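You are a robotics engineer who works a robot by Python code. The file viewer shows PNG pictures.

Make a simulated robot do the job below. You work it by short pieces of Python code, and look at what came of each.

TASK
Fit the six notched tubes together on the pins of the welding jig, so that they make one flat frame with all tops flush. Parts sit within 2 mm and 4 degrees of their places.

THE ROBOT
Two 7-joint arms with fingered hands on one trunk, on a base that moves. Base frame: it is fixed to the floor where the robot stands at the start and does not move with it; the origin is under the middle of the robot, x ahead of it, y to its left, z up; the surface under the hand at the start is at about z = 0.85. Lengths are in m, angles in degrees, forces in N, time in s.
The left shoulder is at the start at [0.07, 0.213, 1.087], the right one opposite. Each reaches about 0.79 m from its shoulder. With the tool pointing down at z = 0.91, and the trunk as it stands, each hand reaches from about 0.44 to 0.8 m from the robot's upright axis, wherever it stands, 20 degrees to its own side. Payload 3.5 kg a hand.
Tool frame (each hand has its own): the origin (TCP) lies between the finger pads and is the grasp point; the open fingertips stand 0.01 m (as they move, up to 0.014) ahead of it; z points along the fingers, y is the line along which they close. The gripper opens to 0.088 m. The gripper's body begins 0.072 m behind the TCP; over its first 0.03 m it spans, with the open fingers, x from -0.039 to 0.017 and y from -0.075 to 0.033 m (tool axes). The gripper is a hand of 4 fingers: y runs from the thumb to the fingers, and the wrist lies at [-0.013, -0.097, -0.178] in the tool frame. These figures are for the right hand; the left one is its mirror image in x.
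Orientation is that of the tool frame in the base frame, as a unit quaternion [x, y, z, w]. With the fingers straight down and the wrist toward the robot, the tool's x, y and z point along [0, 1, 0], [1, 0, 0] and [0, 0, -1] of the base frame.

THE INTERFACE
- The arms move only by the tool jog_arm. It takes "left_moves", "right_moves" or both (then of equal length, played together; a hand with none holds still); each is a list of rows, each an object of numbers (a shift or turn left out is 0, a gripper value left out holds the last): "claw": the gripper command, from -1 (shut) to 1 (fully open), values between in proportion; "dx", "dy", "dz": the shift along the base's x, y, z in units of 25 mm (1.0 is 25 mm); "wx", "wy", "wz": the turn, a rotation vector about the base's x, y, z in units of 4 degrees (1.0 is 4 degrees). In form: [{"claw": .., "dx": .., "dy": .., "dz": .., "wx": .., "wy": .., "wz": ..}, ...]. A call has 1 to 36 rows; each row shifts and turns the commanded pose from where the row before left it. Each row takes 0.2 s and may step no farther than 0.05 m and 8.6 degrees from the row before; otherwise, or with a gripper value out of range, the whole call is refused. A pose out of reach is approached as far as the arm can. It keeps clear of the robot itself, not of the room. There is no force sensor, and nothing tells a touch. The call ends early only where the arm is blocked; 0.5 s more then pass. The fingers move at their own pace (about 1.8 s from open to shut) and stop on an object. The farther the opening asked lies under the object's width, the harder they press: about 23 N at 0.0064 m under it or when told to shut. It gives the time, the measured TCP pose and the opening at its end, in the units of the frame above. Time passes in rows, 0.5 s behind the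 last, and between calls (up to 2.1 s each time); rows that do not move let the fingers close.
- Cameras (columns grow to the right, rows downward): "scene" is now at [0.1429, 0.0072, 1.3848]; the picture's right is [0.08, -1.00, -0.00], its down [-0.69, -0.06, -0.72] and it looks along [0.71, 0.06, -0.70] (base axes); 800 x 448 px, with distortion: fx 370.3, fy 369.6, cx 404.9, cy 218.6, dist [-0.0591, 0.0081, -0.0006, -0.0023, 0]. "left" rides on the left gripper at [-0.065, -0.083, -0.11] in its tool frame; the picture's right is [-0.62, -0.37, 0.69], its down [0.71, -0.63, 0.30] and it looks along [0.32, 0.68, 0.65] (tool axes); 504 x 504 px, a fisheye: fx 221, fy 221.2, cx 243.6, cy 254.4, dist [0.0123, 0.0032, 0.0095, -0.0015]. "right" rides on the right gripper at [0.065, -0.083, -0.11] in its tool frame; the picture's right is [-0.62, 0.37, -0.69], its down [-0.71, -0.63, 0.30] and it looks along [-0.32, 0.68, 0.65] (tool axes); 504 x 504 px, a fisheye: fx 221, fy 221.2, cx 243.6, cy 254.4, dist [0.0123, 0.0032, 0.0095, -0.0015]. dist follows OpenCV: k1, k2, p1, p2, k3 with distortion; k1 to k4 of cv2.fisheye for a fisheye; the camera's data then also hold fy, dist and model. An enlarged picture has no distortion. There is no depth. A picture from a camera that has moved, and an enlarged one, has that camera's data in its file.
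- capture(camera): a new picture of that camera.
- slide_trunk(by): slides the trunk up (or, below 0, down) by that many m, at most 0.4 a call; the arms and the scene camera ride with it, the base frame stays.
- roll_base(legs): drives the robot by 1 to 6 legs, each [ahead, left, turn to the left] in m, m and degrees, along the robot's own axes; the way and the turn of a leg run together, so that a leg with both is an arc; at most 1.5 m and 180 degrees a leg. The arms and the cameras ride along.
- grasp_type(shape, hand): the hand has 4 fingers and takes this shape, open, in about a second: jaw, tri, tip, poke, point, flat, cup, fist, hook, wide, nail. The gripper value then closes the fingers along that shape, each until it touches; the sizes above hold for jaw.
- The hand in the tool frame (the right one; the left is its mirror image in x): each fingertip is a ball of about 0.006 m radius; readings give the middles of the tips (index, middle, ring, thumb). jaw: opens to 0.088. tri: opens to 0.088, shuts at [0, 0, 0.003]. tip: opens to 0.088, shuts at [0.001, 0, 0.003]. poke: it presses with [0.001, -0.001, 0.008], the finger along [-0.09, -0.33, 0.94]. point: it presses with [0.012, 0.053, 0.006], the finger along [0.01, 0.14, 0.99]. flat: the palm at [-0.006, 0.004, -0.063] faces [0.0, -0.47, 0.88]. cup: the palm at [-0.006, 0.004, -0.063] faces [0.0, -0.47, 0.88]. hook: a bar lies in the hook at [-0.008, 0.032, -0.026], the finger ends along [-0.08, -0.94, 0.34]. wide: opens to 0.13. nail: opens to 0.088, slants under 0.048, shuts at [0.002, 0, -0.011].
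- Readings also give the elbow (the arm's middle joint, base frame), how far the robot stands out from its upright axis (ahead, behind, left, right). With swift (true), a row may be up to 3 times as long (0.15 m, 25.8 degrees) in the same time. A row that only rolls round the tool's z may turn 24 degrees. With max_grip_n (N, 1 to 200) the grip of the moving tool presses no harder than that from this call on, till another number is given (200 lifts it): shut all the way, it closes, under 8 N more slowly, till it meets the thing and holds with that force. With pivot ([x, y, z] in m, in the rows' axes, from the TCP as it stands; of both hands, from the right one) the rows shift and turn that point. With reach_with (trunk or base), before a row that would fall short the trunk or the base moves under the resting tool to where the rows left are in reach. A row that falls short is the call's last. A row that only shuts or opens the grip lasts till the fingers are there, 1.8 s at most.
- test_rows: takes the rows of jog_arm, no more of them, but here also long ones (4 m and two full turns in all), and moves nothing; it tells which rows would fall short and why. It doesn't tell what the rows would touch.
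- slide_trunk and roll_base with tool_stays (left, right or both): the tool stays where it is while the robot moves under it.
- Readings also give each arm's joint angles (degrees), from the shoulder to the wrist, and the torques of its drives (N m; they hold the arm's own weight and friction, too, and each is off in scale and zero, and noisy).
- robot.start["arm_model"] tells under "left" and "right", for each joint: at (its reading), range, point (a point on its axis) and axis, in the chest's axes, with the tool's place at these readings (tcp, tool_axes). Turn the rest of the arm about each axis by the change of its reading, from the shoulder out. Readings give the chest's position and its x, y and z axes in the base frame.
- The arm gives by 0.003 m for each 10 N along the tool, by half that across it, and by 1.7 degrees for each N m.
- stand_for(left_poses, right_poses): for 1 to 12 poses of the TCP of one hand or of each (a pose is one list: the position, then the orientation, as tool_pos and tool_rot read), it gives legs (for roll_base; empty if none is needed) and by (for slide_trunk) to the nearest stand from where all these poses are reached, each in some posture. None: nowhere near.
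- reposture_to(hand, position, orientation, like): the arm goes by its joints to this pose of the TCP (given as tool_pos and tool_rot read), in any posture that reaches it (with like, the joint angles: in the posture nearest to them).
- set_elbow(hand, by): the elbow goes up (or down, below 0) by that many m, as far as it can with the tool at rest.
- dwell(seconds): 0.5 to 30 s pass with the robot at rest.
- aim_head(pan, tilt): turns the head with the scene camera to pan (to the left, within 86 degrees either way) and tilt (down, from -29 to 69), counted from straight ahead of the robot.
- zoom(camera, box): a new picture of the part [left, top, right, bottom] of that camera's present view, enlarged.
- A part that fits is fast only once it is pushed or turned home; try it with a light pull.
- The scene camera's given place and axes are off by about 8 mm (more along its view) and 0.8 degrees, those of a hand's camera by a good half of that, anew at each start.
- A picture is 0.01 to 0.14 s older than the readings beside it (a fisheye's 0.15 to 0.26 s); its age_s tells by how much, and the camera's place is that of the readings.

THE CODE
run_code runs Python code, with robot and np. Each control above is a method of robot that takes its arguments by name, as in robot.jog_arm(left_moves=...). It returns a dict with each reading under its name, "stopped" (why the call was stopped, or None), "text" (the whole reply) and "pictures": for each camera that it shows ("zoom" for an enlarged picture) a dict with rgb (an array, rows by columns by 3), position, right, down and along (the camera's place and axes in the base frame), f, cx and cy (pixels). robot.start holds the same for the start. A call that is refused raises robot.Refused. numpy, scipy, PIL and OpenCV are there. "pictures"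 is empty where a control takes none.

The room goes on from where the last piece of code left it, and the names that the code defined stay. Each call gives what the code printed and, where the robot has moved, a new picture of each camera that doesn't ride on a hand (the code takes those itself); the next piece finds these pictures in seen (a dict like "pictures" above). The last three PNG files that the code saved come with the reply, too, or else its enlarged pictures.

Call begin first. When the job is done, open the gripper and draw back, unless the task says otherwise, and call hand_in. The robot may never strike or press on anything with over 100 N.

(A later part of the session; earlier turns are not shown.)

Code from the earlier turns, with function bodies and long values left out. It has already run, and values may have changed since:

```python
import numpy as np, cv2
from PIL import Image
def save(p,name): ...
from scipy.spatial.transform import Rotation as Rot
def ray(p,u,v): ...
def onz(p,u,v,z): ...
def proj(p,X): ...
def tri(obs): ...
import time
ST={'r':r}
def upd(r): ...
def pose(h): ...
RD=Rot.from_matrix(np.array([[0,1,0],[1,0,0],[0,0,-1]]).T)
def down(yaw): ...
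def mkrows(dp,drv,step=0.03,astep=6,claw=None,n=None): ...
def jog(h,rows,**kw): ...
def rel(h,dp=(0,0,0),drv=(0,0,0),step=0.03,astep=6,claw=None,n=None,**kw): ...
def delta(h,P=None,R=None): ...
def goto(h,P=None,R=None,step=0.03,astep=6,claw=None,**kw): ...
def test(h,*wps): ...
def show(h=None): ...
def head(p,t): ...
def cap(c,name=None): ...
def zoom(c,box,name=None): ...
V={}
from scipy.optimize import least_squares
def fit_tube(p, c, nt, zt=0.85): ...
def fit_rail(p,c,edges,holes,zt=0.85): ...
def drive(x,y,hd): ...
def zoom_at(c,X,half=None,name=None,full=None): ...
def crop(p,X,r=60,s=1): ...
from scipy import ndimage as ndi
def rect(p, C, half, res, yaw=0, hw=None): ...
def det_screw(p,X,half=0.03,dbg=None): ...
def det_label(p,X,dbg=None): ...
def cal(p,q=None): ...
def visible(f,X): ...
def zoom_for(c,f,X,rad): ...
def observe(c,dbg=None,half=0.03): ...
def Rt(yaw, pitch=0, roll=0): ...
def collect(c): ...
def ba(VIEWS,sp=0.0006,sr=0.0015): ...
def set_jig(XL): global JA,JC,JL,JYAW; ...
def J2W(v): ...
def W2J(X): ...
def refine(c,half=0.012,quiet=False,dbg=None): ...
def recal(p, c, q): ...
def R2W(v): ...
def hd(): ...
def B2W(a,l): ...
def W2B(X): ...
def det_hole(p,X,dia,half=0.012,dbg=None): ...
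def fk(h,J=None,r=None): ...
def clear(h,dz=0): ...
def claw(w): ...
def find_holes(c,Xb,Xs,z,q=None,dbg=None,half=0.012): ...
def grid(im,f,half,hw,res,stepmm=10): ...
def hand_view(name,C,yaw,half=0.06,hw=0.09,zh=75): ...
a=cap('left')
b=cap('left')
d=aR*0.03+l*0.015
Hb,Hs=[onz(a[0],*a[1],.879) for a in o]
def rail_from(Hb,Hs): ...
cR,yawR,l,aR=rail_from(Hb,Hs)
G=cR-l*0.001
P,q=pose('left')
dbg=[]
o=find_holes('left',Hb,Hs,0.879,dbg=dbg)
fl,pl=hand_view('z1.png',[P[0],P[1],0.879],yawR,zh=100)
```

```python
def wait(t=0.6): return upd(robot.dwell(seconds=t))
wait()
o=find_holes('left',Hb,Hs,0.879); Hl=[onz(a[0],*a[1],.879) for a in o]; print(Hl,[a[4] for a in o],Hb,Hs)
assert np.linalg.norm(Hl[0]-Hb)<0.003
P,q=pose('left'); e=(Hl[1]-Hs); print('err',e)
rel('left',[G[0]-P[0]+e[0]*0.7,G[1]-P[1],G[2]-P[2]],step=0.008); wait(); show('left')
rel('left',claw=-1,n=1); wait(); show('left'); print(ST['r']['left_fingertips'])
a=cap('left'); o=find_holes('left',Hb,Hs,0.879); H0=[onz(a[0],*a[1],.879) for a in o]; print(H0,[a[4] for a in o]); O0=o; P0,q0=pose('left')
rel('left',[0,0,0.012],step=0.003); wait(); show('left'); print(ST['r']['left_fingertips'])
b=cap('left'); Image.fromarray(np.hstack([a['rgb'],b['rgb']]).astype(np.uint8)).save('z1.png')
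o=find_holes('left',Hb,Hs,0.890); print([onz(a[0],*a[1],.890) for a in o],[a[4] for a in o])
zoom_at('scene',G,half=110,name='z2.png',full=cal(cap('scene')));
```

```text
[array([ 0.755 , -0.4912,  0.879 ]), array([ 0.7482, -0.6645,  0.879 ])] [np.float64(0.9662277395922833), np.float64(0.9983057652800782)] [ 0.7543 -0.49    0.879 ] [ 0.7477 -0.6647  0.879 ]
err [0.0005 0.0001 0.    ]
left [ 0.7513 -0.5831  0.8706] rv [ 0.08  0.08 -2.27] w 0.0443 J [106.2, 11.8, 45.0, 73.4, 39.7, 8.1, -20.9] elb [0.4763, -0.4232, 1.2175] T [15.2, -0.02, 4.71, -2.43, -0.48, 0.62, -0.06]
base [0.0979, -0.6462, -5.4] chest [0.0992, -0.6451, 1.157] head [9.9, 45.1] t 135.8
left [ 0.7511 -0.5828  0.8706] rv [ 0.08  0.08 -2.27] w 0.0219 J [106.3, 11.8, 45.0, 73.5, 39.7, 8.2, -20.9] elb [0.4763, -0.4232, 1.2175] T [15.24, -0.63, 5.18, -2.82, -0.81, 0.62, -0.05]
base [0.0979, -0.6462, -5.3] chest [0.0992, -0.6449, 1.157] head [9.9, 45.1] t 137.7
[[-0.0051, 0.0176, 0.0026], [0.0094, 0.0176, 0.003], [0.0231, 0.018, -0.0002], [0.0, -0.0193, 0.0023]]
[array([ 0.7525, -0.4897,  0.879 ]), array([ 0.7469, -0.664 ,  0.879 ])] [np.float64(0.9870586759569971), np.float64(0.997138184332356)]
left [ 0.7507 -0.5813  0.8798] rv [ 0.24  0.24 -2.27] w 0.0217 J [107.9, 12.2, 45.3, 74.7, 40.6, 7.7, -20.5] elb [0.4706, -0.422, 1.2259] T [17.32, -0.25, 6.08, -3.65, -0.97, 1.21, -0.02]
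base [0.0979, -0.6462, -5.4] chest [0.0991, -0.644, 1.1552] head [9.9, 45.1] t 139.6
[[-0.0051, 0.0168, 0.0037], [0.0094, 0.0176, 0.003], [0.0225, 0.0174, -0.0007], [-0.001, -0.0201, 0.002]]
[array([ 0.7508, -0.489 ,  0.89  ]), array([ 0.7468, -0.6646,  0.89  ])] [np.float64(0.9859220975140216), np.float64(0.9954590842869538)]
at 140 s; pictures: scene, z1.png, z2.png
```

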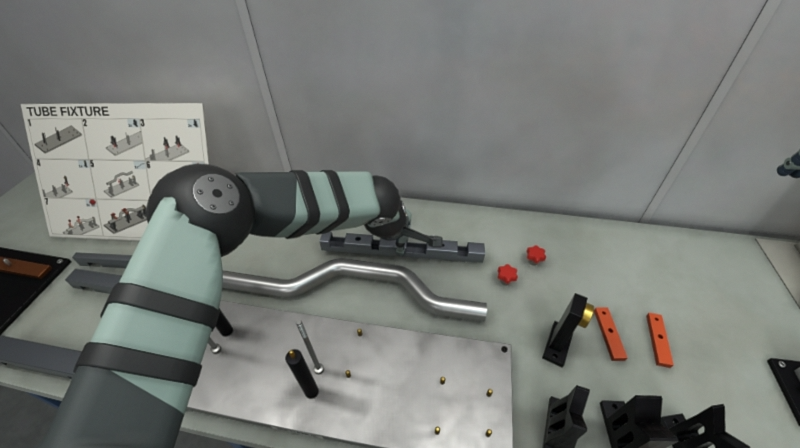

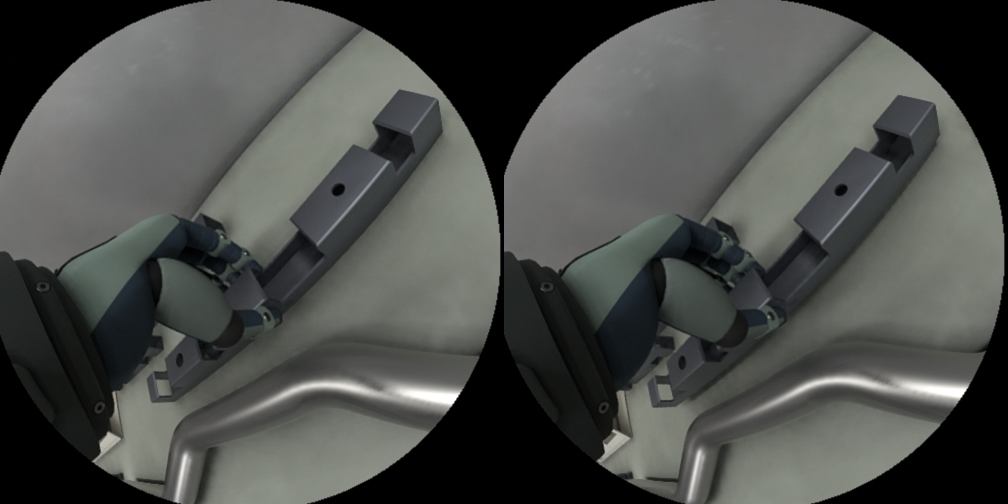

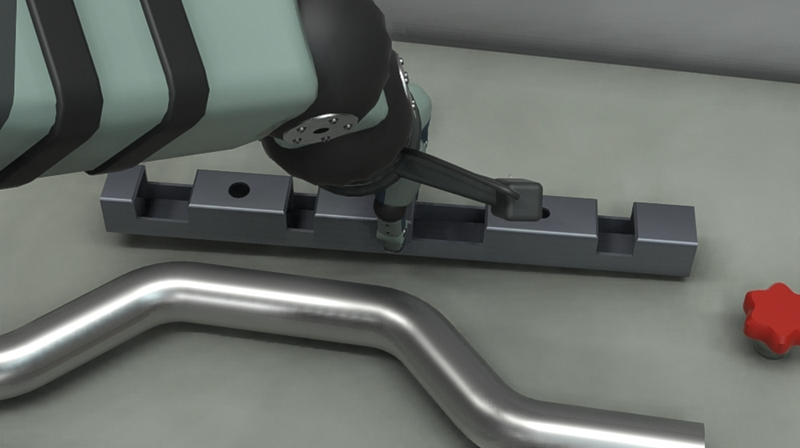

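```python
class Part:
    def __init__(s,L,W,H,notches,up,holes=(),nd=0.014,r=0.001):
        s.L,s.W,s.H,s.notches,s.up,s.holes,s.nd,s.r=L,W,H,notches,up,holes,nd,r; s.build()
    def build(s):
        L,W,H=s.L,s.W,s.H; ys=[L/2]
        for c,w in s.notches: ys+=[c+w/2,c-w/2]
        ys+=[-L/2]; zf=H-s.nd if s.up else s.nd; zo=H if s.up else 0; zc=0 if s.up else H
        s.boxes=[([-W/2,-L/2,min(zf,zc)],[W/2,L/2,max(zf,zc)])]+[([-W/2,b,min(zf,zo)],[W/2,a,max(zf,zo)]) for a,b in zip(ys[::2],ys[1::2])]
        S=[]; X,Y,Z=np.eye(3); zs=Z if s.up else -Z
        def add(a,b,n1,n2,rnd=False,st=0.003,tag=''):
            a,b=np.array(a,float),np.array(b,float); Ln=np.linalg.norm(b-a); t=(b-a)/Ln; n=max(2,int((Ln-0.004)/st)+1)
            for u in np.linspace(0.002,Ln-0.002,n): S.append((a+t*u,t,n1,n2,rnd,tag))
        for sx in(-1,1):
            x=sx*W/2
            add([x,L/2,zc],[x,-L/2,zc],sx*X,-zs,True,0.005,'long')
            for a,b in zip(ys[::2],ys[1::2]): add([x,a,zo],[x,b,zo],sx*X,zs,True,0.005,'long')
            for i,y in enumerate(ys):
                n=Y if i%2==0 else -Y
                add([x,y,zo],[x,y,zc if i in(0,len(ys)-1) else zf],sx*X,n,st=0.002,tag='y%d'%i)
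            for a,b in zip(ys[1:-1:2],ys[2::2]): add([x,a,zf],[x,b,zf],sx*X,zs,tag='floor')
        for i,y in enumerate(ys):
            n=Y if i%2==0 else -Y
            add([-W/2,y,zo],[W/2,y,zo],zs,n,st=0.002,tag='y%d'%i)
            if i in(0,len(ys)-1): add([-W/2,y,zc],[W/2,y,zc],-zs,n,st=0.002,tag='y%d'%i)
        for c,d in s.holes:
            for th in np.linspace(0,2*np.pi,24,endpoint=False):
                S.append((np.array([d/2*np.cos(th),c+d/2*np.sin(th),H]),np.array([-np.sin(th),np.cos(th),0]),Z,Z,False,'hole'))
        s.P,s.T,s.N1,s.N2,s.rnd,s.tag=[np.array([e[i] for e in S]) for i in range(6)]
def occl(part,T,o,X):
    R,t=T; ol=R.inv().apply(o-t); Xl=R.inv().apply(X-t); d=Xl-ol; hit=np.zeros(len(X),bool)
    for lo,hi in part.boxes:
        lo=np.array(lo)+0.0009; hi=np.array(hi)-0.0009
        with np.errstate(divide='ignore',invalid='ignore'): t1=(lo-ol)/d; t2=(hi-ol)/d
        a=np.minimum(t1,t2).max(1); b=np.maximum(t1,t2).min(1); hit|=(a<b)&(a<1)&(b>0)
    return hit
def vis_pts(part,T,p,others=(),caps=()):
    R,t=T; o=np.array(p['position']); ol=R.inv().apply(o-t); v=ol-part.P; v/=np.linalg.norm(v,axis=1)[:,None]
    f1=(v*part.N1).sum(1); f2=(v*part.N2).sum(1); ok=np.maximum(f1,f2)>0.08; P=part.P.copy()
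    rn=part.rnd; ok&=~(rn&(np.minimum(f1,f2)>-0.05))
    n=np.cross(part.T,v); n/=np.linalg.norm(n,axis=1)[:,None]+1e-12; n*=np.sign((n*(part.N1+part.N2)).sum(1))[:,None]
    P[rn]=(part.P-part.r*(part.N1+part.N2)+part.r*n)[rn]
    X=R.apply(P)+t; ok&=~occl(part,T,o,R.apply(part.P)+t)
    for pt,TT in others: ok&=~occl(pt,TT,o,X)
    for a,b,r in caps:
        for u in np.linspace(0,1,max(2,int(np.linalg.norm(b-a)/(r*0.6))+1)):
            c=a+(b-a)*u; d=X-o; Ln=np.linalg.norm(d,axis=1); d=d/Ln[:,None]; s_=d@(c-o)
            ok&=~((np.linalg.norm(np.cross(c-o,d),axis=1)<r)&(s_<Ln+0.003)&(s_>0))
    ok&=((X-o)@np.array(p['along'])>0.02)
    uv=proj(p,X); h,w=p['rgb'].shape[:2]; ok&=(uv[:,0]>8)&(uv[:,0]<w-8)&(uv[:,1]>8)&(uv[:,1]<h-8)
    return np.nonzero(ok)[0],P
def hand_caps(h,own=False):
    P,q=pose(h); m=1 if h=='left' else -1; tips=np.array(ST['r'][h+'_fingertips']); W=lambda v:q.apply(v)+P; C=[]
    for tp in tips[:3]:
        k=np.array([tp[0],tp[1]+0.008,-0.035]); C+=[(W(tp),W(k),0.009),(W(k),W([tp[0],0.015,-0.08]),0.011)]
    k=np.array([0,tips[3][1]-0.005,-0.04]); C+=[(W(tips[3]),W(k),0.011),(W(k),W([0,-0.035,-0.085]),0.02)]
    C+=[(W([m*.01,-0.01,-0.075]),W([m*.01,-0.03,-0.10]),0.033)]
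    if not own:
        F=fk(h); C+=[(W([m*.013,-0.045,-0.11]),F[5],0.047),(F[5],F[4],0.05),(F[4],F[3],0.055),(F[3],F[1],0.065),(W([0,-0.07,-0.125]),W([-m*.065,-0.09,-0.118]),0.02)]
    return C
def gray(p):
    if '_g' not in p: p['_g']=ndi.gaussian_filter(np.sqrt(np.asarray(p['rgb'],float).mean(2)+4),0.8)
    return p['_g']
def fit_part(part,T,pics,others=(),ranges=(4,2.5,1.5,0.8,0.6),fix=None,quiet=False,thr=0.06):
    R,t=T
    for rg in ranges:
        D=[]
        for k,p in enumerate(pics):
            idx,P=vis_pts(part,(R,t),p,others,p.get('caps',()))
            if not len(idx): continue
            g=gray(p); X=R.apply(P[idx])+t; Tn=R.apply(part.T[idx]); o=np.array(p['position']); v=X-o; v/=np.linalg.norm(v,axis=1)[:,None]
            n=np.cross(Tn,v); n/=np.linalg.norm(n,axis=1)[:,None]
            ds=np.arange(-rg-0.1,rg+0.1001,0.05)*1e-3; prof=0
            for u in(-0.0006,0,0.0006):
                Y=(X+u*Tn)[:,None,:]+ds[None,:,None]*n[:,None,:]; uv=proj(p,Y.reshape(-1,3))
                prof=prof+ndi.map_coordinates(g,[uv[:,1],uv[:,0]],order=1,mode='nearest').reshape(len(idx),-1)/3
            px=np.linalg.norm(proj(p,X+n*1e-3)-proj(p,X),axis=1)
            gr=np.abs(ndi.gaussian_filter1d(prof,1.5,axis=1,order=1,mode='nearest'))*20/px[:,None]
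            pk=np.zeros_like(gr,bool); pk[:,2:-2]=(gr[:,2:-2]>=gr[:,1:-3])&(gr[:,2:-2]>gr[:,3:-1])
            sc=np.minimum(gr,0.5)*pk*np.exp(-0.5*(ds/(rg*0.8e-3))**2); j=sc.argmax(1); m=gr[np.arange(len(j)),j]; ok=(sc.max(1)>0)&(m>thr)
            Y=X+n*ds[j][:,None]; w=Y-o; nn=np.cross(Tn,w); nn/=np.linalg.norm(nn,axis=1)[:,None]
            wt=np.minimum(m/0.25,1)**0.5*np.where(part.tag[idx]=='hole',1.3,1)
            D.append((P[idx][ok],Y[ok],nn[ok],wt[ok],np.full(ok.sum(),k),idx[ok]))
        Pl,Y,nn,wt,kk,ii=[np.concatenate([d[i] for d in D]) for i in range(6)]
        def mk(x): return R*Rot.from_rotvec(x[3:]*1e-2),t+R.apply(x[:3]*1e-3)
        def fun(x):
            R2,t2=mk(x); pr=x*0.02
            if fix is not None: pr=x*np.where(np.array(fix)>0,1e3,0.02)
            return np.concatenate([((R2.apply(Pl)+t2-Y)*nn).sum(1)*1e3*wt,pr])
        s=least_squares(fun,np.zeros(6),loss='cauchy',f_scale=max(0.12,rg*0.2)); R,t=mk(s.x)
    e=s.fun[:-6]/wt; sd=np.sqrt(np.diag(np.linalg.inv(s.jac.T@s.jac)))*0.15*2
    info=dict(e=e,Y=Y,k=kk,i=ii,nn=nn)
    if not quiet: print('fit n',np.bincount(kk,minlength=len(pics)),'med',np.median(np.abs(e)).round(3),'inl',(np.abs(e)<0.25).mean().round(2),'sd mm',sd[:3].round(2),'deg',np.degrees(sd[3:]*1e-2).round(2))
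    return (R,t),info
def overlay(part,T,p,others=(),gain=1.5):
    im=np.clip(np.asarray(p['rgb'],float)*gain,0,255).astype(np.uint8).copy()
    idx,P=vis_pts(part,T,p,others,p.get('caps',()))
    if len(idx):
        for u,v in proj(p,T[0].apply(P[idx])+T[1]): cv2.circle(im,(int(round(u*16)),int(round(v*16))),14,(255,40,40),-1,cv2.LINE_AA,4)
    return im
def eul(R,yaw0=0): 
    z,y,x=R.as_euler('ZYX',degrees=True); return np.array([x,y,(z-yaw0+180)%360-180]).round(2)
def tiles(c,part,T,ss,q=None,rad=0.055,hands=('left',)):
    f=cal(cap(c),q); out=[]; caps=sum([hand_caps(h,own=(h==c)) for h in hands],[])
    for s_ in ss:
        X=T[0].apply([0,s_,part.H/2])+T[1]
        if not visible(f,X): continue
        uv=proj(f,T[0].apply([[0,s_+rad,0.014],[0,s_-rad,0.014],[0.03,s_,0.014],[0,s_,0.04],[0,s_,0.014]])+T[1]); h=np.abs(uv[:4]-uv[4]).max(0)
        half=max(66.7,h[0],h[1]*800/448) if c=='scene' else min(110,max(42,h.max()))
        p=cal(zoom_at(c,X,half=half,full=f),q); p['caps']=caps; p['src']=c; out.append(p)
    return out
def mosaic(ims,name,h=448):
    ims=[cv2.resize(i,(int(i.shape[1]*h/i.shape[0]),h),interpolation=cv2.INTER_AREA) if i.shape[0]!=h else i for i in ims]
    rows=[[]]
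    for i in ims:
        if sum(j.shape[1] for j in rows[-1])+i.shape[1]>1400: rows.append([])
        rows[-1].append(i)
    rows=[np.hstack(r) for r in rows]; w=max(r.shape[1] for r in rows)
    Image.fromarray(np.vstack([np.pad(r,((0,0),(0,w-r.shape[1]),(0,0))) for r in rows])).save(name)
RAIL=Part(0.340,0.028,0.028,[(0.1335,0.0304),(0.0545,0.0154),(-0.0305,0.0414),(-0.1245,0.0214)],True,[(0.0918,0.0125),(-0.0831,0.0085)])
# refine the model on the far rail's earlier pictures
p1,p2=cal(V['R1a']),cal(V['R1b'])
c0,y0,_,_=rail_from(np.array([0.769,-0.4305,0.851]),np.array([0.7516,-0.6045,0.851]))
T,info=fit_part(RAIL,(Rot.from_euler('z',y0,degrees=True),c0),[p1,p2],ranges=(1.5,1,0.8))
print(T[1],eul(T[0]))
def by_tag(part,T,info):
    for tg in sorted(set(part.tag)):
        m=part.tag[info['i']]==tg
        if tg[0]=='y' and m.sum(): ny=info['nn'][m]@T[0].apply([0,1,0]); print(tg,m.sum(),np.median(-info['e'][m]/ny).round(2),end=' | ')
    print()
by_tag(RAIL,T,info)
mosaic([overlay(RAIL,T,p) for p in(p1,p2)],'z1.png')
```

```text
fit n [446 441] med 0.254 inl 0.49 sd mm [0.13 0.04 0.12] deg [0.06 0.2  0.06]
[ 0.7597 -0.5219  0.851 ] [ 0.12  0.54 -5.57]
y0 52 -0.08 | y1 50 0.47 | y2 38 -0.05 | y3 44 0.49 | y4 38 0.29 | y5 44 0.01 | y6 41 0.27 | y7 38 -0.19 | y8 44 -0.15 | y9 52 0.03 |
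at 140 s; pictures: z1.png
```

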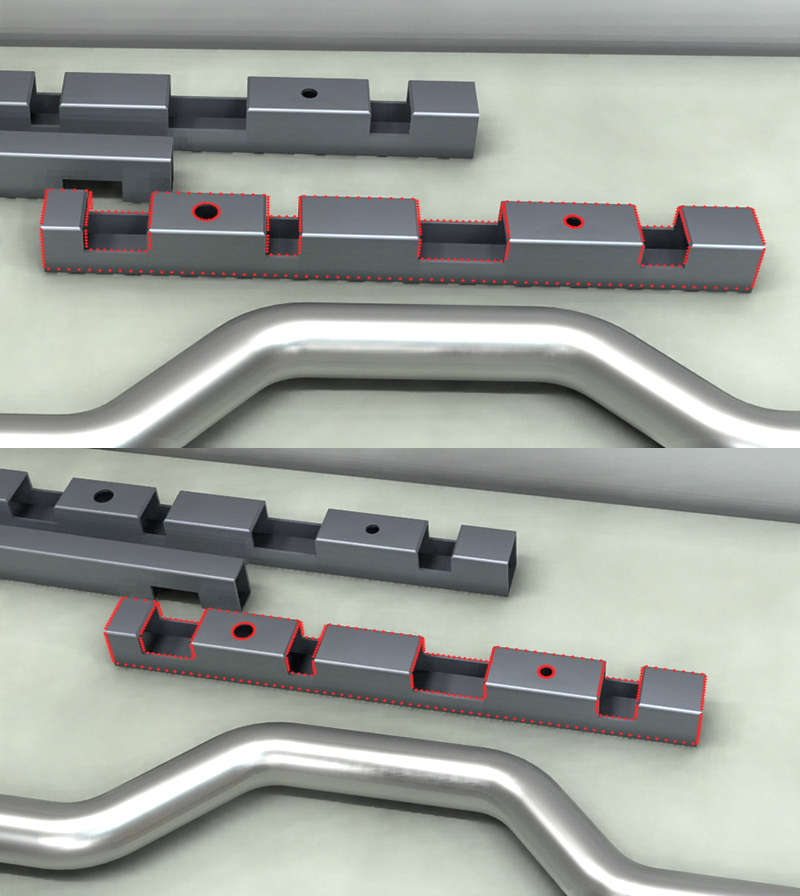

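```python
def to_tool(h,T): P,q=pose(h); return q.inv()*T[0],q.inv().apply(T[1]-P)
def from_tool(h,Tt): P,q=pose(h); return q*Tt[0],q.apply(Tt[1])+P
T=(Rot.from_euler('z',-1.5,degrees=True),np.array([0.7495,-0.581,0.860]))
pics=tiles('left',RAIL,T,[0.11,-0.03,-0.125])+tiles('scene',RAIL,T,[0.1,-0.1],rad=0.085)
T,info=fit_part(RAIL,T,pics,ranges=(5,4,2.5,1.5,0.8,0.6)); print(T[1],eul(T[0])); by_tag(RAIL,T,info)
Tt=to_tool('left',T)
rel('left',[0,0,0.015],step=0.003); wait(1.5); show('left')
T=from_tool('left',Tt)
pics=tiles('left',RAIL,T,[0.11,-0.03,-0.125])+tiles('scene',RAIL,T,[0.1,-0.1],rad=0.085)
T,info=fit_part(RAIL,T,pics,ranges=(5,4,2.5,1.5,0.8,0.6)); print(T[1],eul(T[0])); by_tag(RAIL,T,info)
Tt=to_tool('left',T)
mosaic([overlay(RAIL,T,p) for p in pics],'z1.png',h=380)
```

```text
fit n [ 93  72 133  60 153] med 0.308 inl 0.45 sd mm [0.12 0.06 0.12] deg [0.06 0.31 0.04]
[ 0.7472 -0.5813  0.8609] [1.38 5.   0.1 ]
y0 20 -0.21 | y1 19 0.07 | y2 13 -0.04 | y3 7 0.23 | y4 2 0.1 | y5 13 -0.16 | y6 21 -0.01 | y7 37 -0.43 | y8 48 -0.03 | y9 50 0.22 | 
left [ 0.75   -0.582   0.8946] rv [ 0.24  0.24 -2.27] w 0.0215 J [109.7, 12.3, 45.7, 75.5, 41.7, 6.7, -20.1] elb [0.4733, -0.4199, 1.2352] T [17.25, 0.43, 6.53, -3.99, -0.88, 1.23, 0.02]
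base [0.0979, -0.6462, -5.4] chest [0.0991, -0.644, 1.1552] head [9.9, 45.1] t 142.5
fit n [ 76  69 124  59 162] med 0.259 inl 0.49 sd mm [0.14 0.07 0.09] deg [0.05 0.38 0.04]
[ 0.7472 -0.5814  0.8745] [ 1.93  0.96 -1.21]
y0 12 1.07 | y1 25 -0.19 | y2 12 -0.07 | y3 12 0.01 | y4 1 0.2 | y5 21 0.44 | y6 25 -0.37 | y7 34 -0.62 | y8 50 0.07 | y9 49 0.04 |
at 142 s; pictures: scene, z1.png
```

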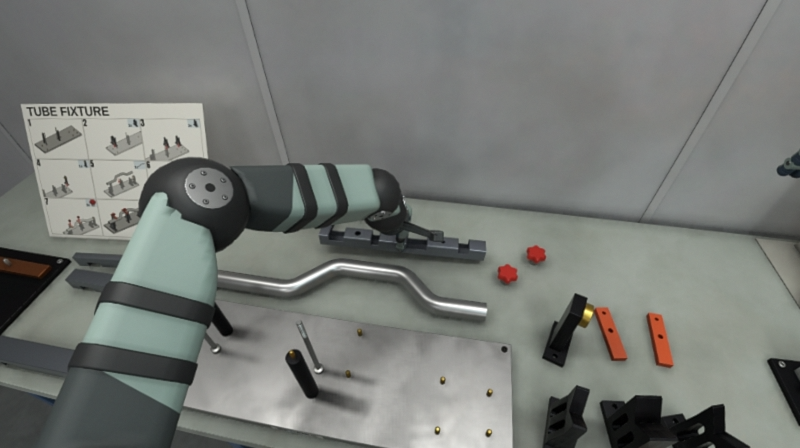

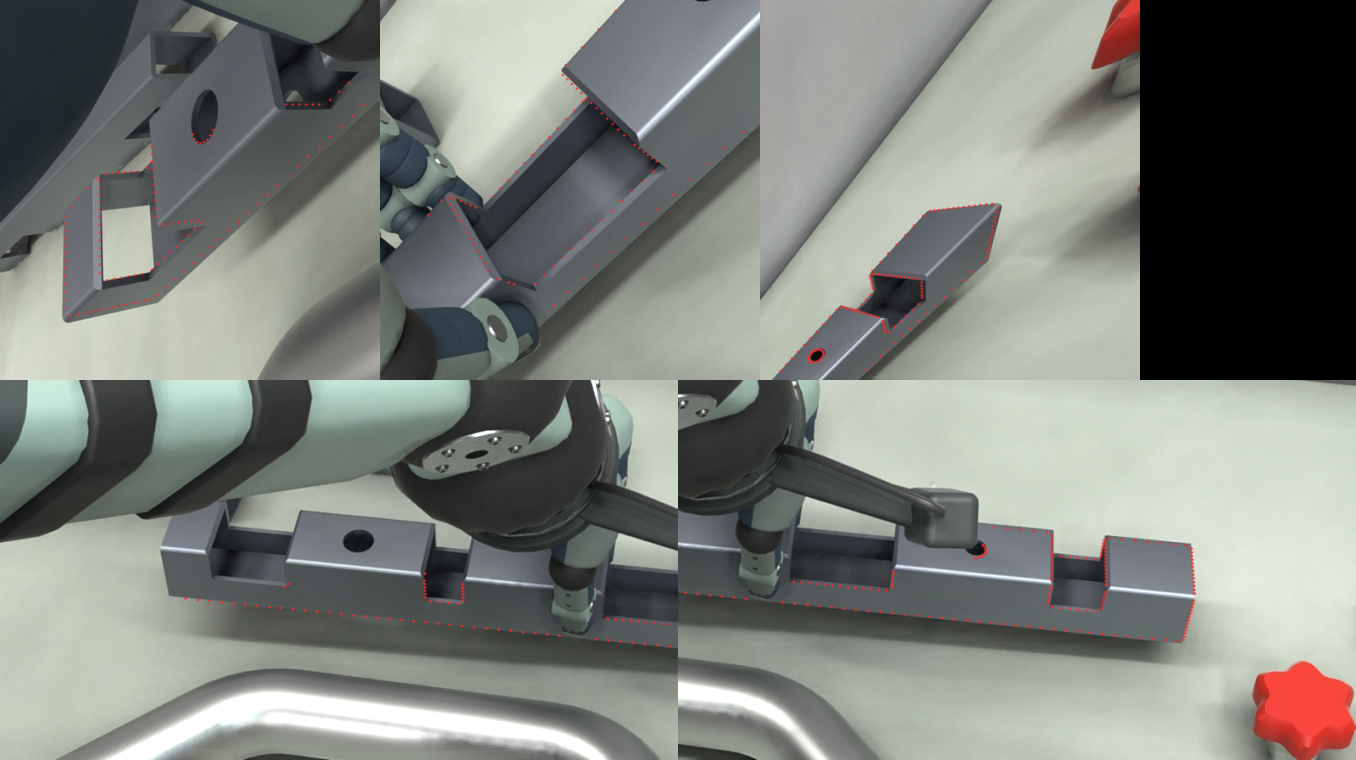

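```python
_old=Part.build
def build2(s):
    _old(s); wt=0.0025; L,W,H=s.L,s.W,s.H; ys=[L/2]
    for c,w in s.notches: ys+=[c+w/2,c-w/2]
    ys+=[-L/2]; zf=H-s.nd if s.up else s.nd; zo=H-wt if s.up else wt; zc=wt if s.up else H-wt; X,Y,Z=np.eye(3); zs=Z if s.up else -Z; S=[]
    def add(a,b,n,tag):
        a,b=np.array(a,float),np.array(b,float); Ln=np.linalg.norm(b-a); t=(b-a)/Ln
        for u in np.linspace(0.001,Ln-0.001,max(2,int(Ln/0.003))): S.append((a+t*u,t,n,n,False,tag))
    for i,y in enumerate(ys):
        n=Y if i%2==0 else -Y; end=i in(0,len(ys)-1)
        add([-W/2+wt,y,zo],[W/2-wt,y,zo],n,'in')
        if end: add([-W/2+wt,y,zc],[W/2-wt,y,zc],n,'in')
        for sx in(-1,1): add([sx*(W/2-wt),y,zo],[sx*(W/2-wt),y,zc if end else zf],n,'in')
    for a,b in zip(ys[1:-1:2],ys[2::2]):
        for sx in(-1,1): add([sx*(W/2-wt),a,zf],[sx*(W/2-wt),b,zf],zs,'infloor')
    s.P,s.T,s.N1,s.N2,s.rnd,s.tag=[np.concatenate([o,np.array([e[i] for e in S])]) for i,o in enumerate((s.P,s.T,s.N1,s.N2,s.rnd,s.tag))]
Part.build=build2; RAIL.build()
def score(info): return np.mean(np.exp(-(info['e']/0.25)**2))
def fit_ms(part,T,pics,others=(),n=10,sp=(1.2,0.7,1.2),sr=(0.7,2.5,0.7),fix=None,seed=0):
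    rng=np.random.default_rng(seed); best=None; fx=np.array(fix if fix is not None else [0]*6)>0
    for i in range(n):
        B=T if best is None or i<n//2 else best[1]; k=0 if i==0 else (1 if i<n//2 else 0.5)
        c=np.array([0,0,part.H/2]); R=B[0]*Rot.from_rotvec(rng.normal(size=3)*sr*k*~fx[3:],degrees=True); t=B[1]+B[0].apply(c)-R.apply(c)+B[0].apply(rng.normal(size=3)*sp*k*1e-3*~fx[:3])
        T2,info=fit_part(part,(R,t),pics,others,ranges=(2.5,1.8,1.2,0.8,0.6),fix=fix,quiet=True); sc=np.sum(np.exp(-(info['e']/0.25)**2))
        if best is None or sc>best[0]: best=(sc,T2,info)
    T2,info=fit_part(part,best[1],pics,others,ranges=(0.8,0.6),fix=fix); return T2,info
def hand_caps(h,own=False):
    P,q=pose(h); m=1 if h=='left' else -1; tips=np.array(ST['r'][h+'_fingertips']); W=lambda v:q.apply(v)+P; C=[]
    for tp in tips[:3]:
        k=np.array([tp[0],tp[1]+0.008,-0.035]); C+=[(W(tp),W(k),0.009),(W(k),W([tp[0],0.015,-0.08]),0.011)]
    k=np.array([0,tips[3][1]-0.003,-0.04]); C+=[(W(tips[3]),W(k),0.010),(W(k),W([0,-0.028,-0.075]),0.014)]
    C+=[(W([m*.01,0.0,-0.08]),W([m*.01,-0.025,-0.105]),0.028)]
    if not own:
        F=fk(h); C+=[(W([m*.013,-0.045,-0.11]),F[5],0.04),(F[5],F[4],0.04),(F[4],F[3],0.043),(F[3],F[1],0.06),(W([0,-0.07,-0.125]),W([-m*.065,-0.09,-0.118]),0.018)]
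    return C
t0=time.time()
pics=tiles('left',RAIL,T,[0.11,-0.03,-0.085,-0.135],rad=0.04)
T,info=fit_ms(RAIL,T,pics); print(T[1],eul(T[0]),time.time()-t0); by_tag(RAIL,T,info)
for tg in('long','floor','in','infloor','hole'): m=RAIL.tag[info['i']]==tg; print(tg,m.sum(),np.median(np.abs(info['e'][m])).round(2))
mosaic([overlay(RAIL,T,p) for p in pics],'z1.png',h=504)
```

```text
fit n [168  87  58 101] med 0.166 inl 0.58 sd mm [0.1  0.05 0.09] deg [0.04 0.31 0.03]
[ 0.7456 -0.5817  0.8743] [ 2.01  0.22 -1.18] 10.114092350006104
y0 25 -1.11 | y1 25 -0.09 | y2 18 0.39 | y3 14 -0.8 | y4 7 -0.93 | y5 11 -0.63 | y6 29 0.03 | y7 36 -0.47 | y8 25 0.55 | y9 23 -0.06 | 
long 56 0.05
floor 50 0.07
in 31 0.34
infloor 31 0.42
hole 33 0.16
at 142 s; pictures: z1.png
```

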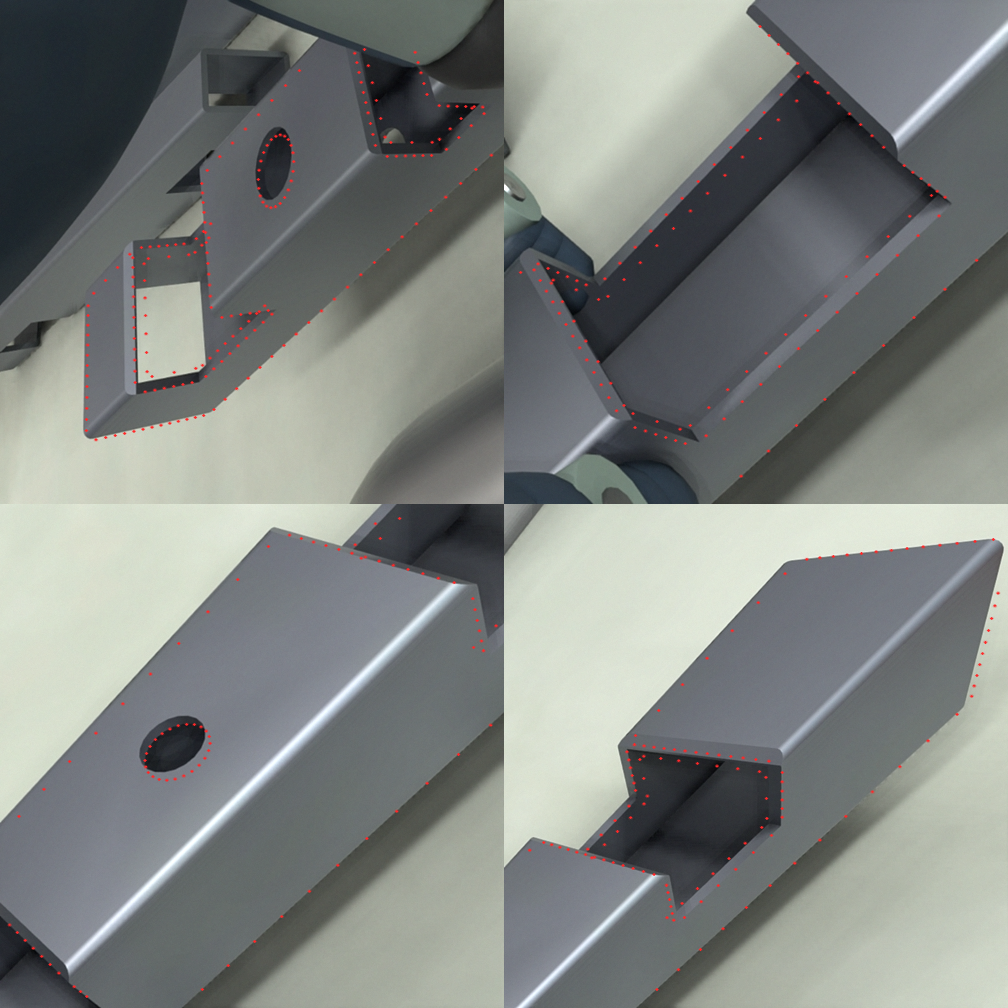

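```python
import inspect
def rebuild(part,wt=None):
    if wt is not None: part.wt=wt
    part.build()
def build3(s):
    _old(s); wt=getattr(s,'wt',0.002); L,W,H=s.L,s.W,s.H; ys=[L/2]
    for c,w in s.notches: ys+=[c+w/2,c-w/2]
    ys+=[-L/2]; s.ys=np.array(ys); s.wt=wt; zf=H-s.nd if s.up else s.nd; s.zf=zf; zo=H-wt if s.up else wt; zc=wt if s.up else H-wt; X,Y,Z=np.eye(3); zs=Z if s.up else -Z; S=[]
    def add(a,b,n,tag):
        a,b=np.array(a,float),np.array(b,float); Ln=np.linalg.norm(b-a); t=(b-a)/Ln
        for u in np.linspace(0.001,Ln-0.001,max(2,int(Ln/0.004))): S.append((a+t*u,t,n,n,False,tag))
    for i,y in enumerate(ys):
        n=Y if i%2==0 else -Y; end=i in(0,len(ys)-1)
        add([-W/2+wt,y,zo],[W/2-wt,y,zo],n,'in')
        if end: add([-W/2+wt,y,zc],[W/2-wt,y,zc],n,'in')
        for sx in(-1,1): add([sx*(W/2-wt),y,zo],[sx*(W/2-wt),y,zc if end else zf],n,'in')
    for a,b in zip(ys[1:-1:2],ys[2::2]):
        for sx in(-1,1): add([sx*(W/2-wt),a,zf],[sx*(W/2-wt),b,zf],zs,'infloor')
    s.P,s.T,s.N1,s.N2,s.rnd,s.tag=[np.concatenate([o,np.array([e[i] for e in S])]) for i,o in enumerate((s.P,s.T,s.N1,s.N2,s.rnd,s.tag))]
Part.build=build3
def shape_step(part,sets,rg=1.0,others=(),quiet=False):
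    # sets: list of [T,pics]; shared shape, one pose per set; hole spacing (or length) fixes the scale
    infos=[]
    for S in sets:
        S[0],info=fit_part(part,S[0],S[1],others,ranges=(rg,),quiet=True); Pl=np.zeros((len(info['i']),3))
        for k,p in enumerate(S[1]): m=info['k']==k; Pl[m]=vis_pts(part,S[0],p,others)[1][info['i'][m]]
        info['P']=Pl; infos.append(info)
    W,H,wt,zf,ys=part.W,part.H,part.wt,part.zf,part.ys; ny=len(ys)
    def deform(info,th):
        P=info['P']; P0=part.P[info['i']]; hole=part.tag[info['i']]=='hole'; dW,dH,dwt,dzf=th[:4]*1e-3; d=np.zeros_like(P)
        d[:,0]=np.interp(P0[:,0],[-W/2,-W/2+wt,W/2-wt,W/2],[-dW/2,-dW/2+dwt,dW/2-dwt,dW/2]); d[:,2]=np.interp(P0[:,2],[0,wt,zf,H-wt,H],[0,dwt,dzf,dH-dwt,dH])
        d[:,1]=np.interp(P0[:,1],ys[::-1],th[4:4+ny][::-1]*1e-3); d[hole,:2]=0; return P+d
    def fun(x):
        th=x[:4+ny]; res=[th*0.3]
        if not part.holes: res.append(np.array([th[4]+th[3+ny]])*30)
        for j,(S,info) in enumerate(zip(sets,infos)):
            y=x[4+ny+6*j:10+ny+6*j]; R=S[0][0]*Rot.from_rotvec(y[3:]*1e-2); t=S[0][1]+y[:3]*1e-3
            res+=[((R.apply(deform(info,th))+t-info['Y'])*info['nn']).sum(1)*1e3,y*0.02]
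        return np.concatenate(res)
    s=least_squares(fun,np.zeros(4+ny+6*len(sets)),loss='cauchy',f_scale=max(0.12,rg*0.25)); x=s.x; th=x[:4+ny]*1e-3
    for j,S in enumerate(sets): y=x[4+ny+6*j:10+ny+6*j]; S[0]=(S[0][0]*Rot.from_rotvec(y[3:]*1e-2),S[0][1]+y[:3]*1e-3)
    part.W+=th[0]; part.H+=th[1]; part.wt+=th[2]; zf+=th[3]; part.nd=part.H-zf if part.up else zf; y2=ys+th[4:]
    off=(y2[0]+y2[-1])/2; y2=y2-off; part.L=y2[0]-y2[-1]; part.notches=[((a+b)/2,a-b) for a,b in zip(y2[1:-1:2],y2[2::2])]; part.holes=[(c-off,d) for c,d in part.holes]
    for S in sets: S[0]=(S[0][0],S[0][1]+S[0][0].apply([0,off,0]))
    part.build()
    if not quiet: print('LWH',np.array([part.L,part.W,part.H,part.wt,part.nd])*1e3,'notches',(np.array(part.notches)*1e3).round(2).tolist(),'holes',(np.array(part.holes)*1e3).round(2).tolist(),'med',np.median(np.abs(s.fun)).round(3))
RAIL.W=0.029; RAIL.H=0.029; RAIL.nd=0.0145; RAIL.wt=0.002; RAIL.build()
T=(T[0]*Rot.from_euler('y',1,degrees=True),T[1]+[0.001,0,0])
T,info=fit_ms(RAIL,T,pics)
c0[2]=0.850
sets=[[T,pics],[(Rot.from_euler('z',y0,degrees=True),c0),[p1,p2]]]
for rg in(1.5,1.2,1.0,0.8,0.6,0.6): shape_step(RAIL,sets,rg)
for S in sets: print(S[0][1],eul(S[0][0]))
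T=sets[0][0]; T,info=fit_part(RAIL,T,pics,ranges=(0.6,))
mosaic([overlay(RAIL,T,p) for p in pics],'z1.png',h=504)
```

```text
fit n [179  94  71 102] med 0.184 inl 0.66 sd mm [0.12 0.05 0.09] deg [0.04 0.37 0.03]
LWH [340.1763  29.4938  29.4753   1.6075  14.4964] notches [[134.19, 31.54], [54.95, 15.49], [-30.2, 40.87], [-124.74, 21.22]] holes [[91.92, 12.5], [-82.98, 8.5]] med 0.152
LWH [340.1657  29.6379  29.3812   1.7058  14.6028] notches [[134.3, 31.71], [55.06, 15.53], [-30.05, 40.74], [-124.83, 20.98]] holes [[92.0, 12.5], [-82.9, 8.5]] med 0.148
LWH [340.1098  29.6797  29.3606   1.7977  14.7012] notches [[134.3, 31.82], [55.08, 15.61], [-30.04, 40.76], [-124.78, 21.11]] holes [[92.0, 12.5], [-82.9, 8.5]] med 0.141
LWH [340.0772  29.6738  29.3752   1.8406  14.7731] notches [[134.28, 31.92], [55.09, 15.63], [-30.03, 40.8], [-124.77, 21.17]] holes [[91.98, 12.5], [-82.92, 8.5]] med 0.131
LWH [340.0761  29.6773  29.3644   1.8583  14.7915] notches [[134.29, 31.9], [55.08, 15.62], [-30.01, 40.82], [-124.97, 20.78]] holes [[91.98, 12.5], [-82.92, 8.5]] med 0.112
LWH [340.0687  29.6677  29.3737   1.8607  14.8008] notches [[134.28, 31.91], [55.09, 15.64], [-30.03, 40.82], [-124.99, 20.76]] holes [[91.97, 12.5], [-82.93, 8.5]] med 0.105
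[ 0.7471 -0.5823  0.873 ] [ 2.28  0.12 -1.02]
[ 0.7602 -0.522   0.8489] [ 0.05 -0.04 -5.67]
fit n [182 107  66 105] med 0.068 inl 0.88 sd mm [0.07 0.04 0.05] deg [0.02 0.2  0.02]
at 142 s; pictures: z1.png
```

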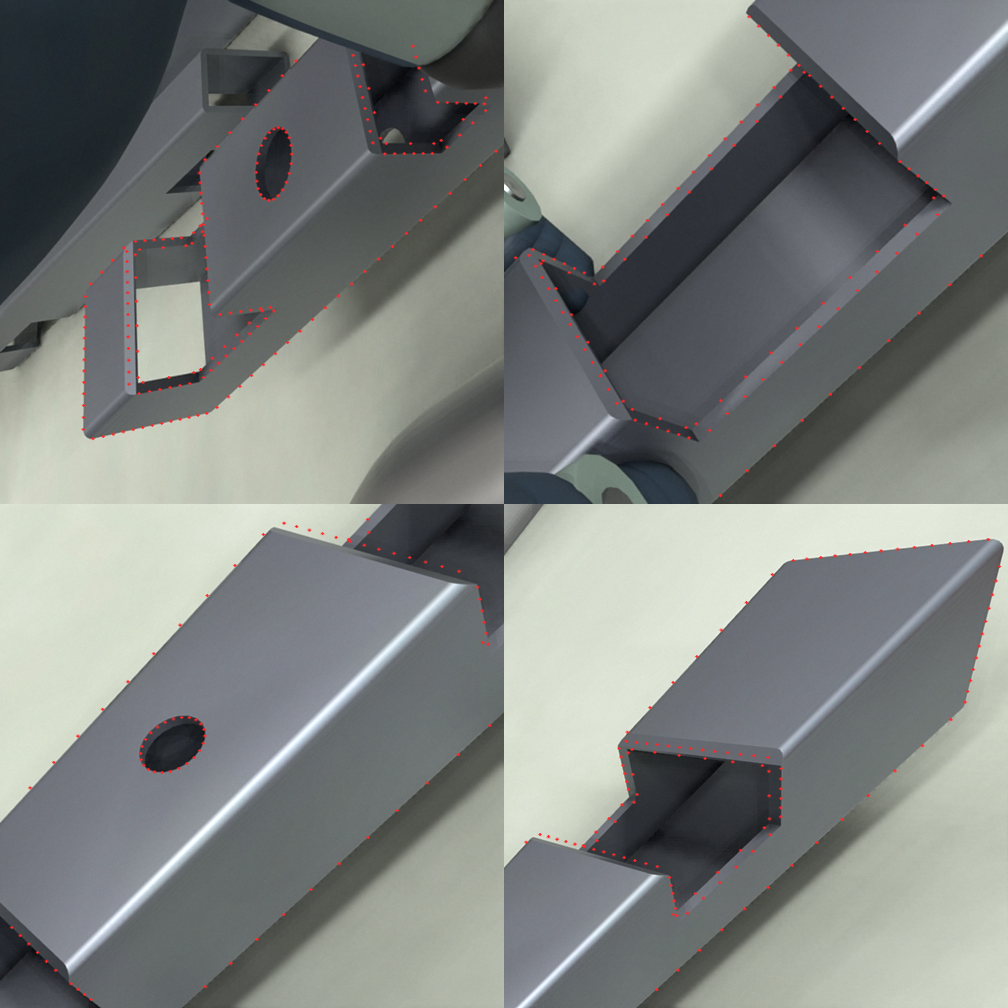

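```python
def drop_chamfer(part):
    inner=np.isin(part.tag,['y%d'%i for i in range(1,len(part.ys)-1)])&(np.abs(part.T[:,0])>0.9)
    for a in('P','T','N1','N2','rnd','tag'): setattr(part,a,getattr(part,a)[~inner])
_b3=build3
def build4(s): _b3(s); drop_chamfer(s)
Part.build=build4
RAIL.W=RAIL.H=0.0293; RAIL.build()
for rg in(1.0,0.8,0.6,0.6): shape_step(RAIL,sets,rg)
T=sets[0][0]; print(T[1],eul(T[0]),sets[1][0][1]); Tt=to_tool('left',T); print('in tool',Tt[1]*1e3,eul(RD*Tt[0]))
def inhand(part,Tt,ss=(0.11,-0.03,-0.085,-0.135),rad=0.04,ms=False,name=None,q=None,others=()):
    T=from_tool('left',Tt); pics=tiles('left',part,T,ss,q=q,rad=rad)
    T,info=fit_ms(part,T,pics,others) if ms else fit_part(part,T,pics,others,ranges=(1.5,1.0,0.8,0.6,0.6))
    Tt=to_tool('left',T); print('in tool',(Tt[1]*1e3).round(2),eul(RD*Tt[0]))
    if name: mosaic([overlay(part,T,p,others) for p in pics],name,h=340)
    return Tt,T
rel('left',[0,0,0.06],[-2.2,0,0],step=0.006); rel('left',[0,0,0.16],step=0.012); wait(); show('left')
Tt,T=inhand(RAIL,Tt); wait(5); Tt,T=inhand(RAIL,Tt,name='z1.png')
```

```text
LWH [339.9479  29.5733  29.5015   1.8047  14.8172] notches [[134.77, 30.97], [55.03, 15.57], [-30.03, 40.7], [-125.02, 20.67]] holes [[91.95, 12.5], [-82.95, 8.5]] med 0.102
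LWH [339.9453  29.5982  29.4657   1.8354  14.8298] notches [[134.89, 30.7], [55.0, 15.59], [-30.03, 40.72], [-125.0, 20.71]] holes [[91.94, 12.5], [-82.96, 8.5]] med 0.097
LWH [339.9333  29.6224  29.4275   1.8625  14.8405] notches [[134.89, 30.71], [54.98, 15.6], [-30.03, 40.72], [-124.99, 20.72]] holes [[91.92, 12.5], [-82.98, 8.5]] med 0.094
LWH [339.9498  29.6275  29.4372   1.8594  14.845 ] notches [[134.89, 30.72], [54.99, 15.63], [-30.03, 40.73], [-125.0, 20.73]] holes [[91.92, 12.5], [-82.98, 8.5]] med 0.097
[ 0.747  -0.5823  0.8731] [ 2.26  0.08 -1.03] [ 0.76  -0.522  0.849]
in tool [-0.4695 -2.8447 21.5541] [ 2.02 -0.16  1.23]
left [ 0.7495 -0.5806  1.1162] rv [-2.19  0.08 -2.27] w 0.0215 J [131.8, 11.8, 50.9, 68.0, 55.3, -17.6, -26.1] elb [0.4157, -0.4195, 1.3376] T [16.12, 0.8, 5.19, -4.74, -1.2, 1.09, -0.04]
base [0.0979, -0.6462, -5.4] chest [0.099, -0.6433, 1.1558] head [9.9, 45.1] t 148.8
fit n [149  77  66  93] med 0.054 inl 0.93 sd mm [0.07 0.05 0.05] deg [0.03 0.21 0.02]
in tool [ 0.87 -1.49 20.7 ] [ 3.15 -0.06  2.04]
fit n [147  76  58  91] med 0.054 inl 0.93 sd mm [0.07 0.05 0.05] deg [0.03 0.2  0.02]
in tool [ 0.89 -1.43 20.68] [ 2.85 -0.03  1.23]
at 154 s; pictures: scene, z1.png
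```

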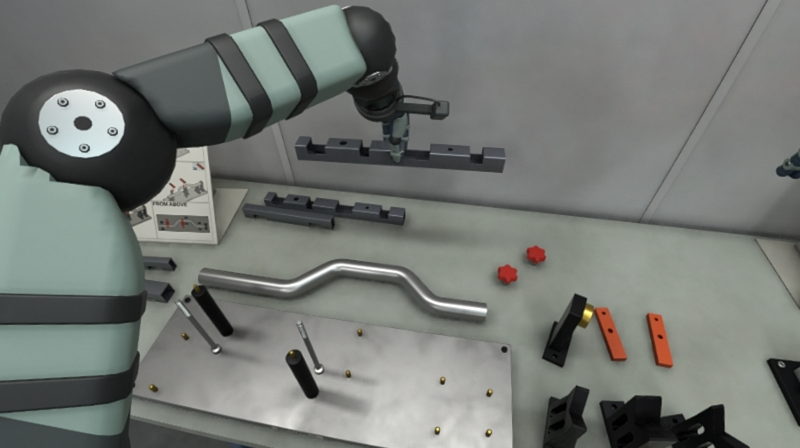

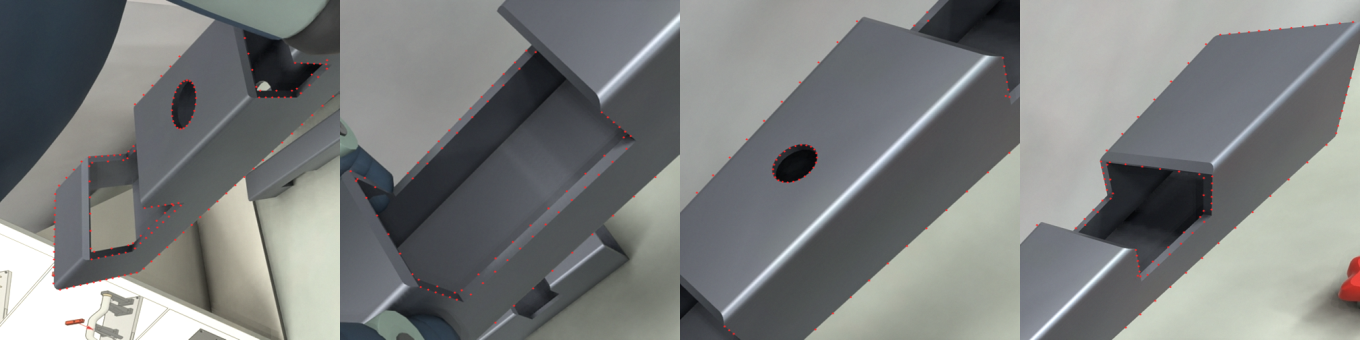

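```python
RAIL=Part(0.340,0.030,0.030,[(0.135,0.0307),(0.055,0.0157),(-0.030,0.0407),(-0.125,0.0207)],True,[(0.092,0.0125),(-0.083,0.0085)],nd=0.015,r=0.0018)
def smooth(h,dp=(0,0,0),drv=(0,0,0),vmax=0.02,amax=3,**kw):
    dp=np.array(dp,float); drv=np.array(drv,float); n=max(2,int(np.ceil(1.6*max(np.linalg.norm(dp)/vmax,np.linalg.norm(drv)/amax))))
    w=np.diff(0.5-0.5*np.cos(np.linspace(0,np.pi,n+1))); rows=sum([mkrows(dp*k,drv*k,n=1) for k in w],[]); return jog(h,rows,**kw)
def sgoto(h,P=None,R=None,**kw): dp,drv=delta(h,P,R); return smooth(h,dp,drv,**kw)
for i in range(3): wait(0.5); Tt,T=inhand(RAIL,Tt)
sgoto('left',R2W([0.54,0.13,1.12]),None); show('left')
drive(*B2W(-0.02,-0.63),hd()); wait(); Tt,T=inhand(RAIL,Tt)
drive(*B2W(-0.03,0.20),-4.8); wait(); show(); Tt,T=inhand(RAIL,Tt)
head(12,50)
```

```text
fit n [150  75  58  97] med 0.05 inl 0.97 sd mm [0.08 0.05 0.05] deg [0.03 0.19 0.02]
in tool [ 0.92 -1.34 21.32] [2.87 0.02 1.25]
fit n [149  75  58  96] med 0.05 inl 0.96 sd mm [0.08 0.05 0.05] deg [0.03 0.19 0.02]
in tool [ 0.92 -1.31 21.3 ] [2.87 0.01 1.24]
fit n [148  75  57  96] med 0.05 inl 0.96 sd mm [0.08 0.05 0.05] deg [0.03 0.19 0.02]
in tool [ 0.93 -1.31 21.31] [ 2.86 -0.02  1.24]
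left [ 0.6489 -0.5673  1.1195] rv [-2.19  0.08 -2.27] w 0.0212 J [141.9, 24.5, 58.2, 99.7, 62.6, -9.0, -12.7] elb [0.3748, -0.3551, 1.3659] T [13.22, -0.15, 6.89, -4.46, -0.71, 1.23, -0.02]
base [0.0979, -0.6462, -5.4] chest [0.099, -0.6428, 1.1561] head [9.9, 45.1] t 157.4
fit n [159  73  61  97] med 0.05 inl 0.97 sd mm [0.07 0.05 0.05] deg [0.03 0.19 0.02]
in tool [ 1.84 -1.04 22.27] [3.52 0.08 1.69]
left [0.538  0.2652 1.1204] rv [-2.27  0.   -2.03] w 0.0212 J [142.0, 24.5, 58.2, 99.6, 62.7, -9.2, -12.8] elb [0.2672, 0.48, 1.3661] T [12.97, -0.26, 6.91, -4.34, -0.76, 1.21, 0.02]
right [ 0.4161 -0.1783  1.2394] rv [ 0.16  0.32 -4.78] w 0.0876 J [169.9, 47.1, 45.2, 94.8, 77.1, -26.9, -50.5] elb [0.078, -0.238, 1.3667] T [9.01, -6.62, 6.43, -2.68, -0.99, 0.34, 0.05]
base [-0.0176, 0.1893, -4.9] chest [-0.012, 0.1871, 1.1553] head [9.9, 45.1] t 165.4
fit n [150  74  59  95] med 0.051 inl 0.96 sd mm [0.08 0.05 0.05] deg [0.03 0.2  0.02]
in tool [ 0.86 -1.38 21.77] [ 3.8  -0.04  1.74]
at 166 s; pictures: scene, 449_zoom.png, 450_zoom.png, 451_zoom.png
```

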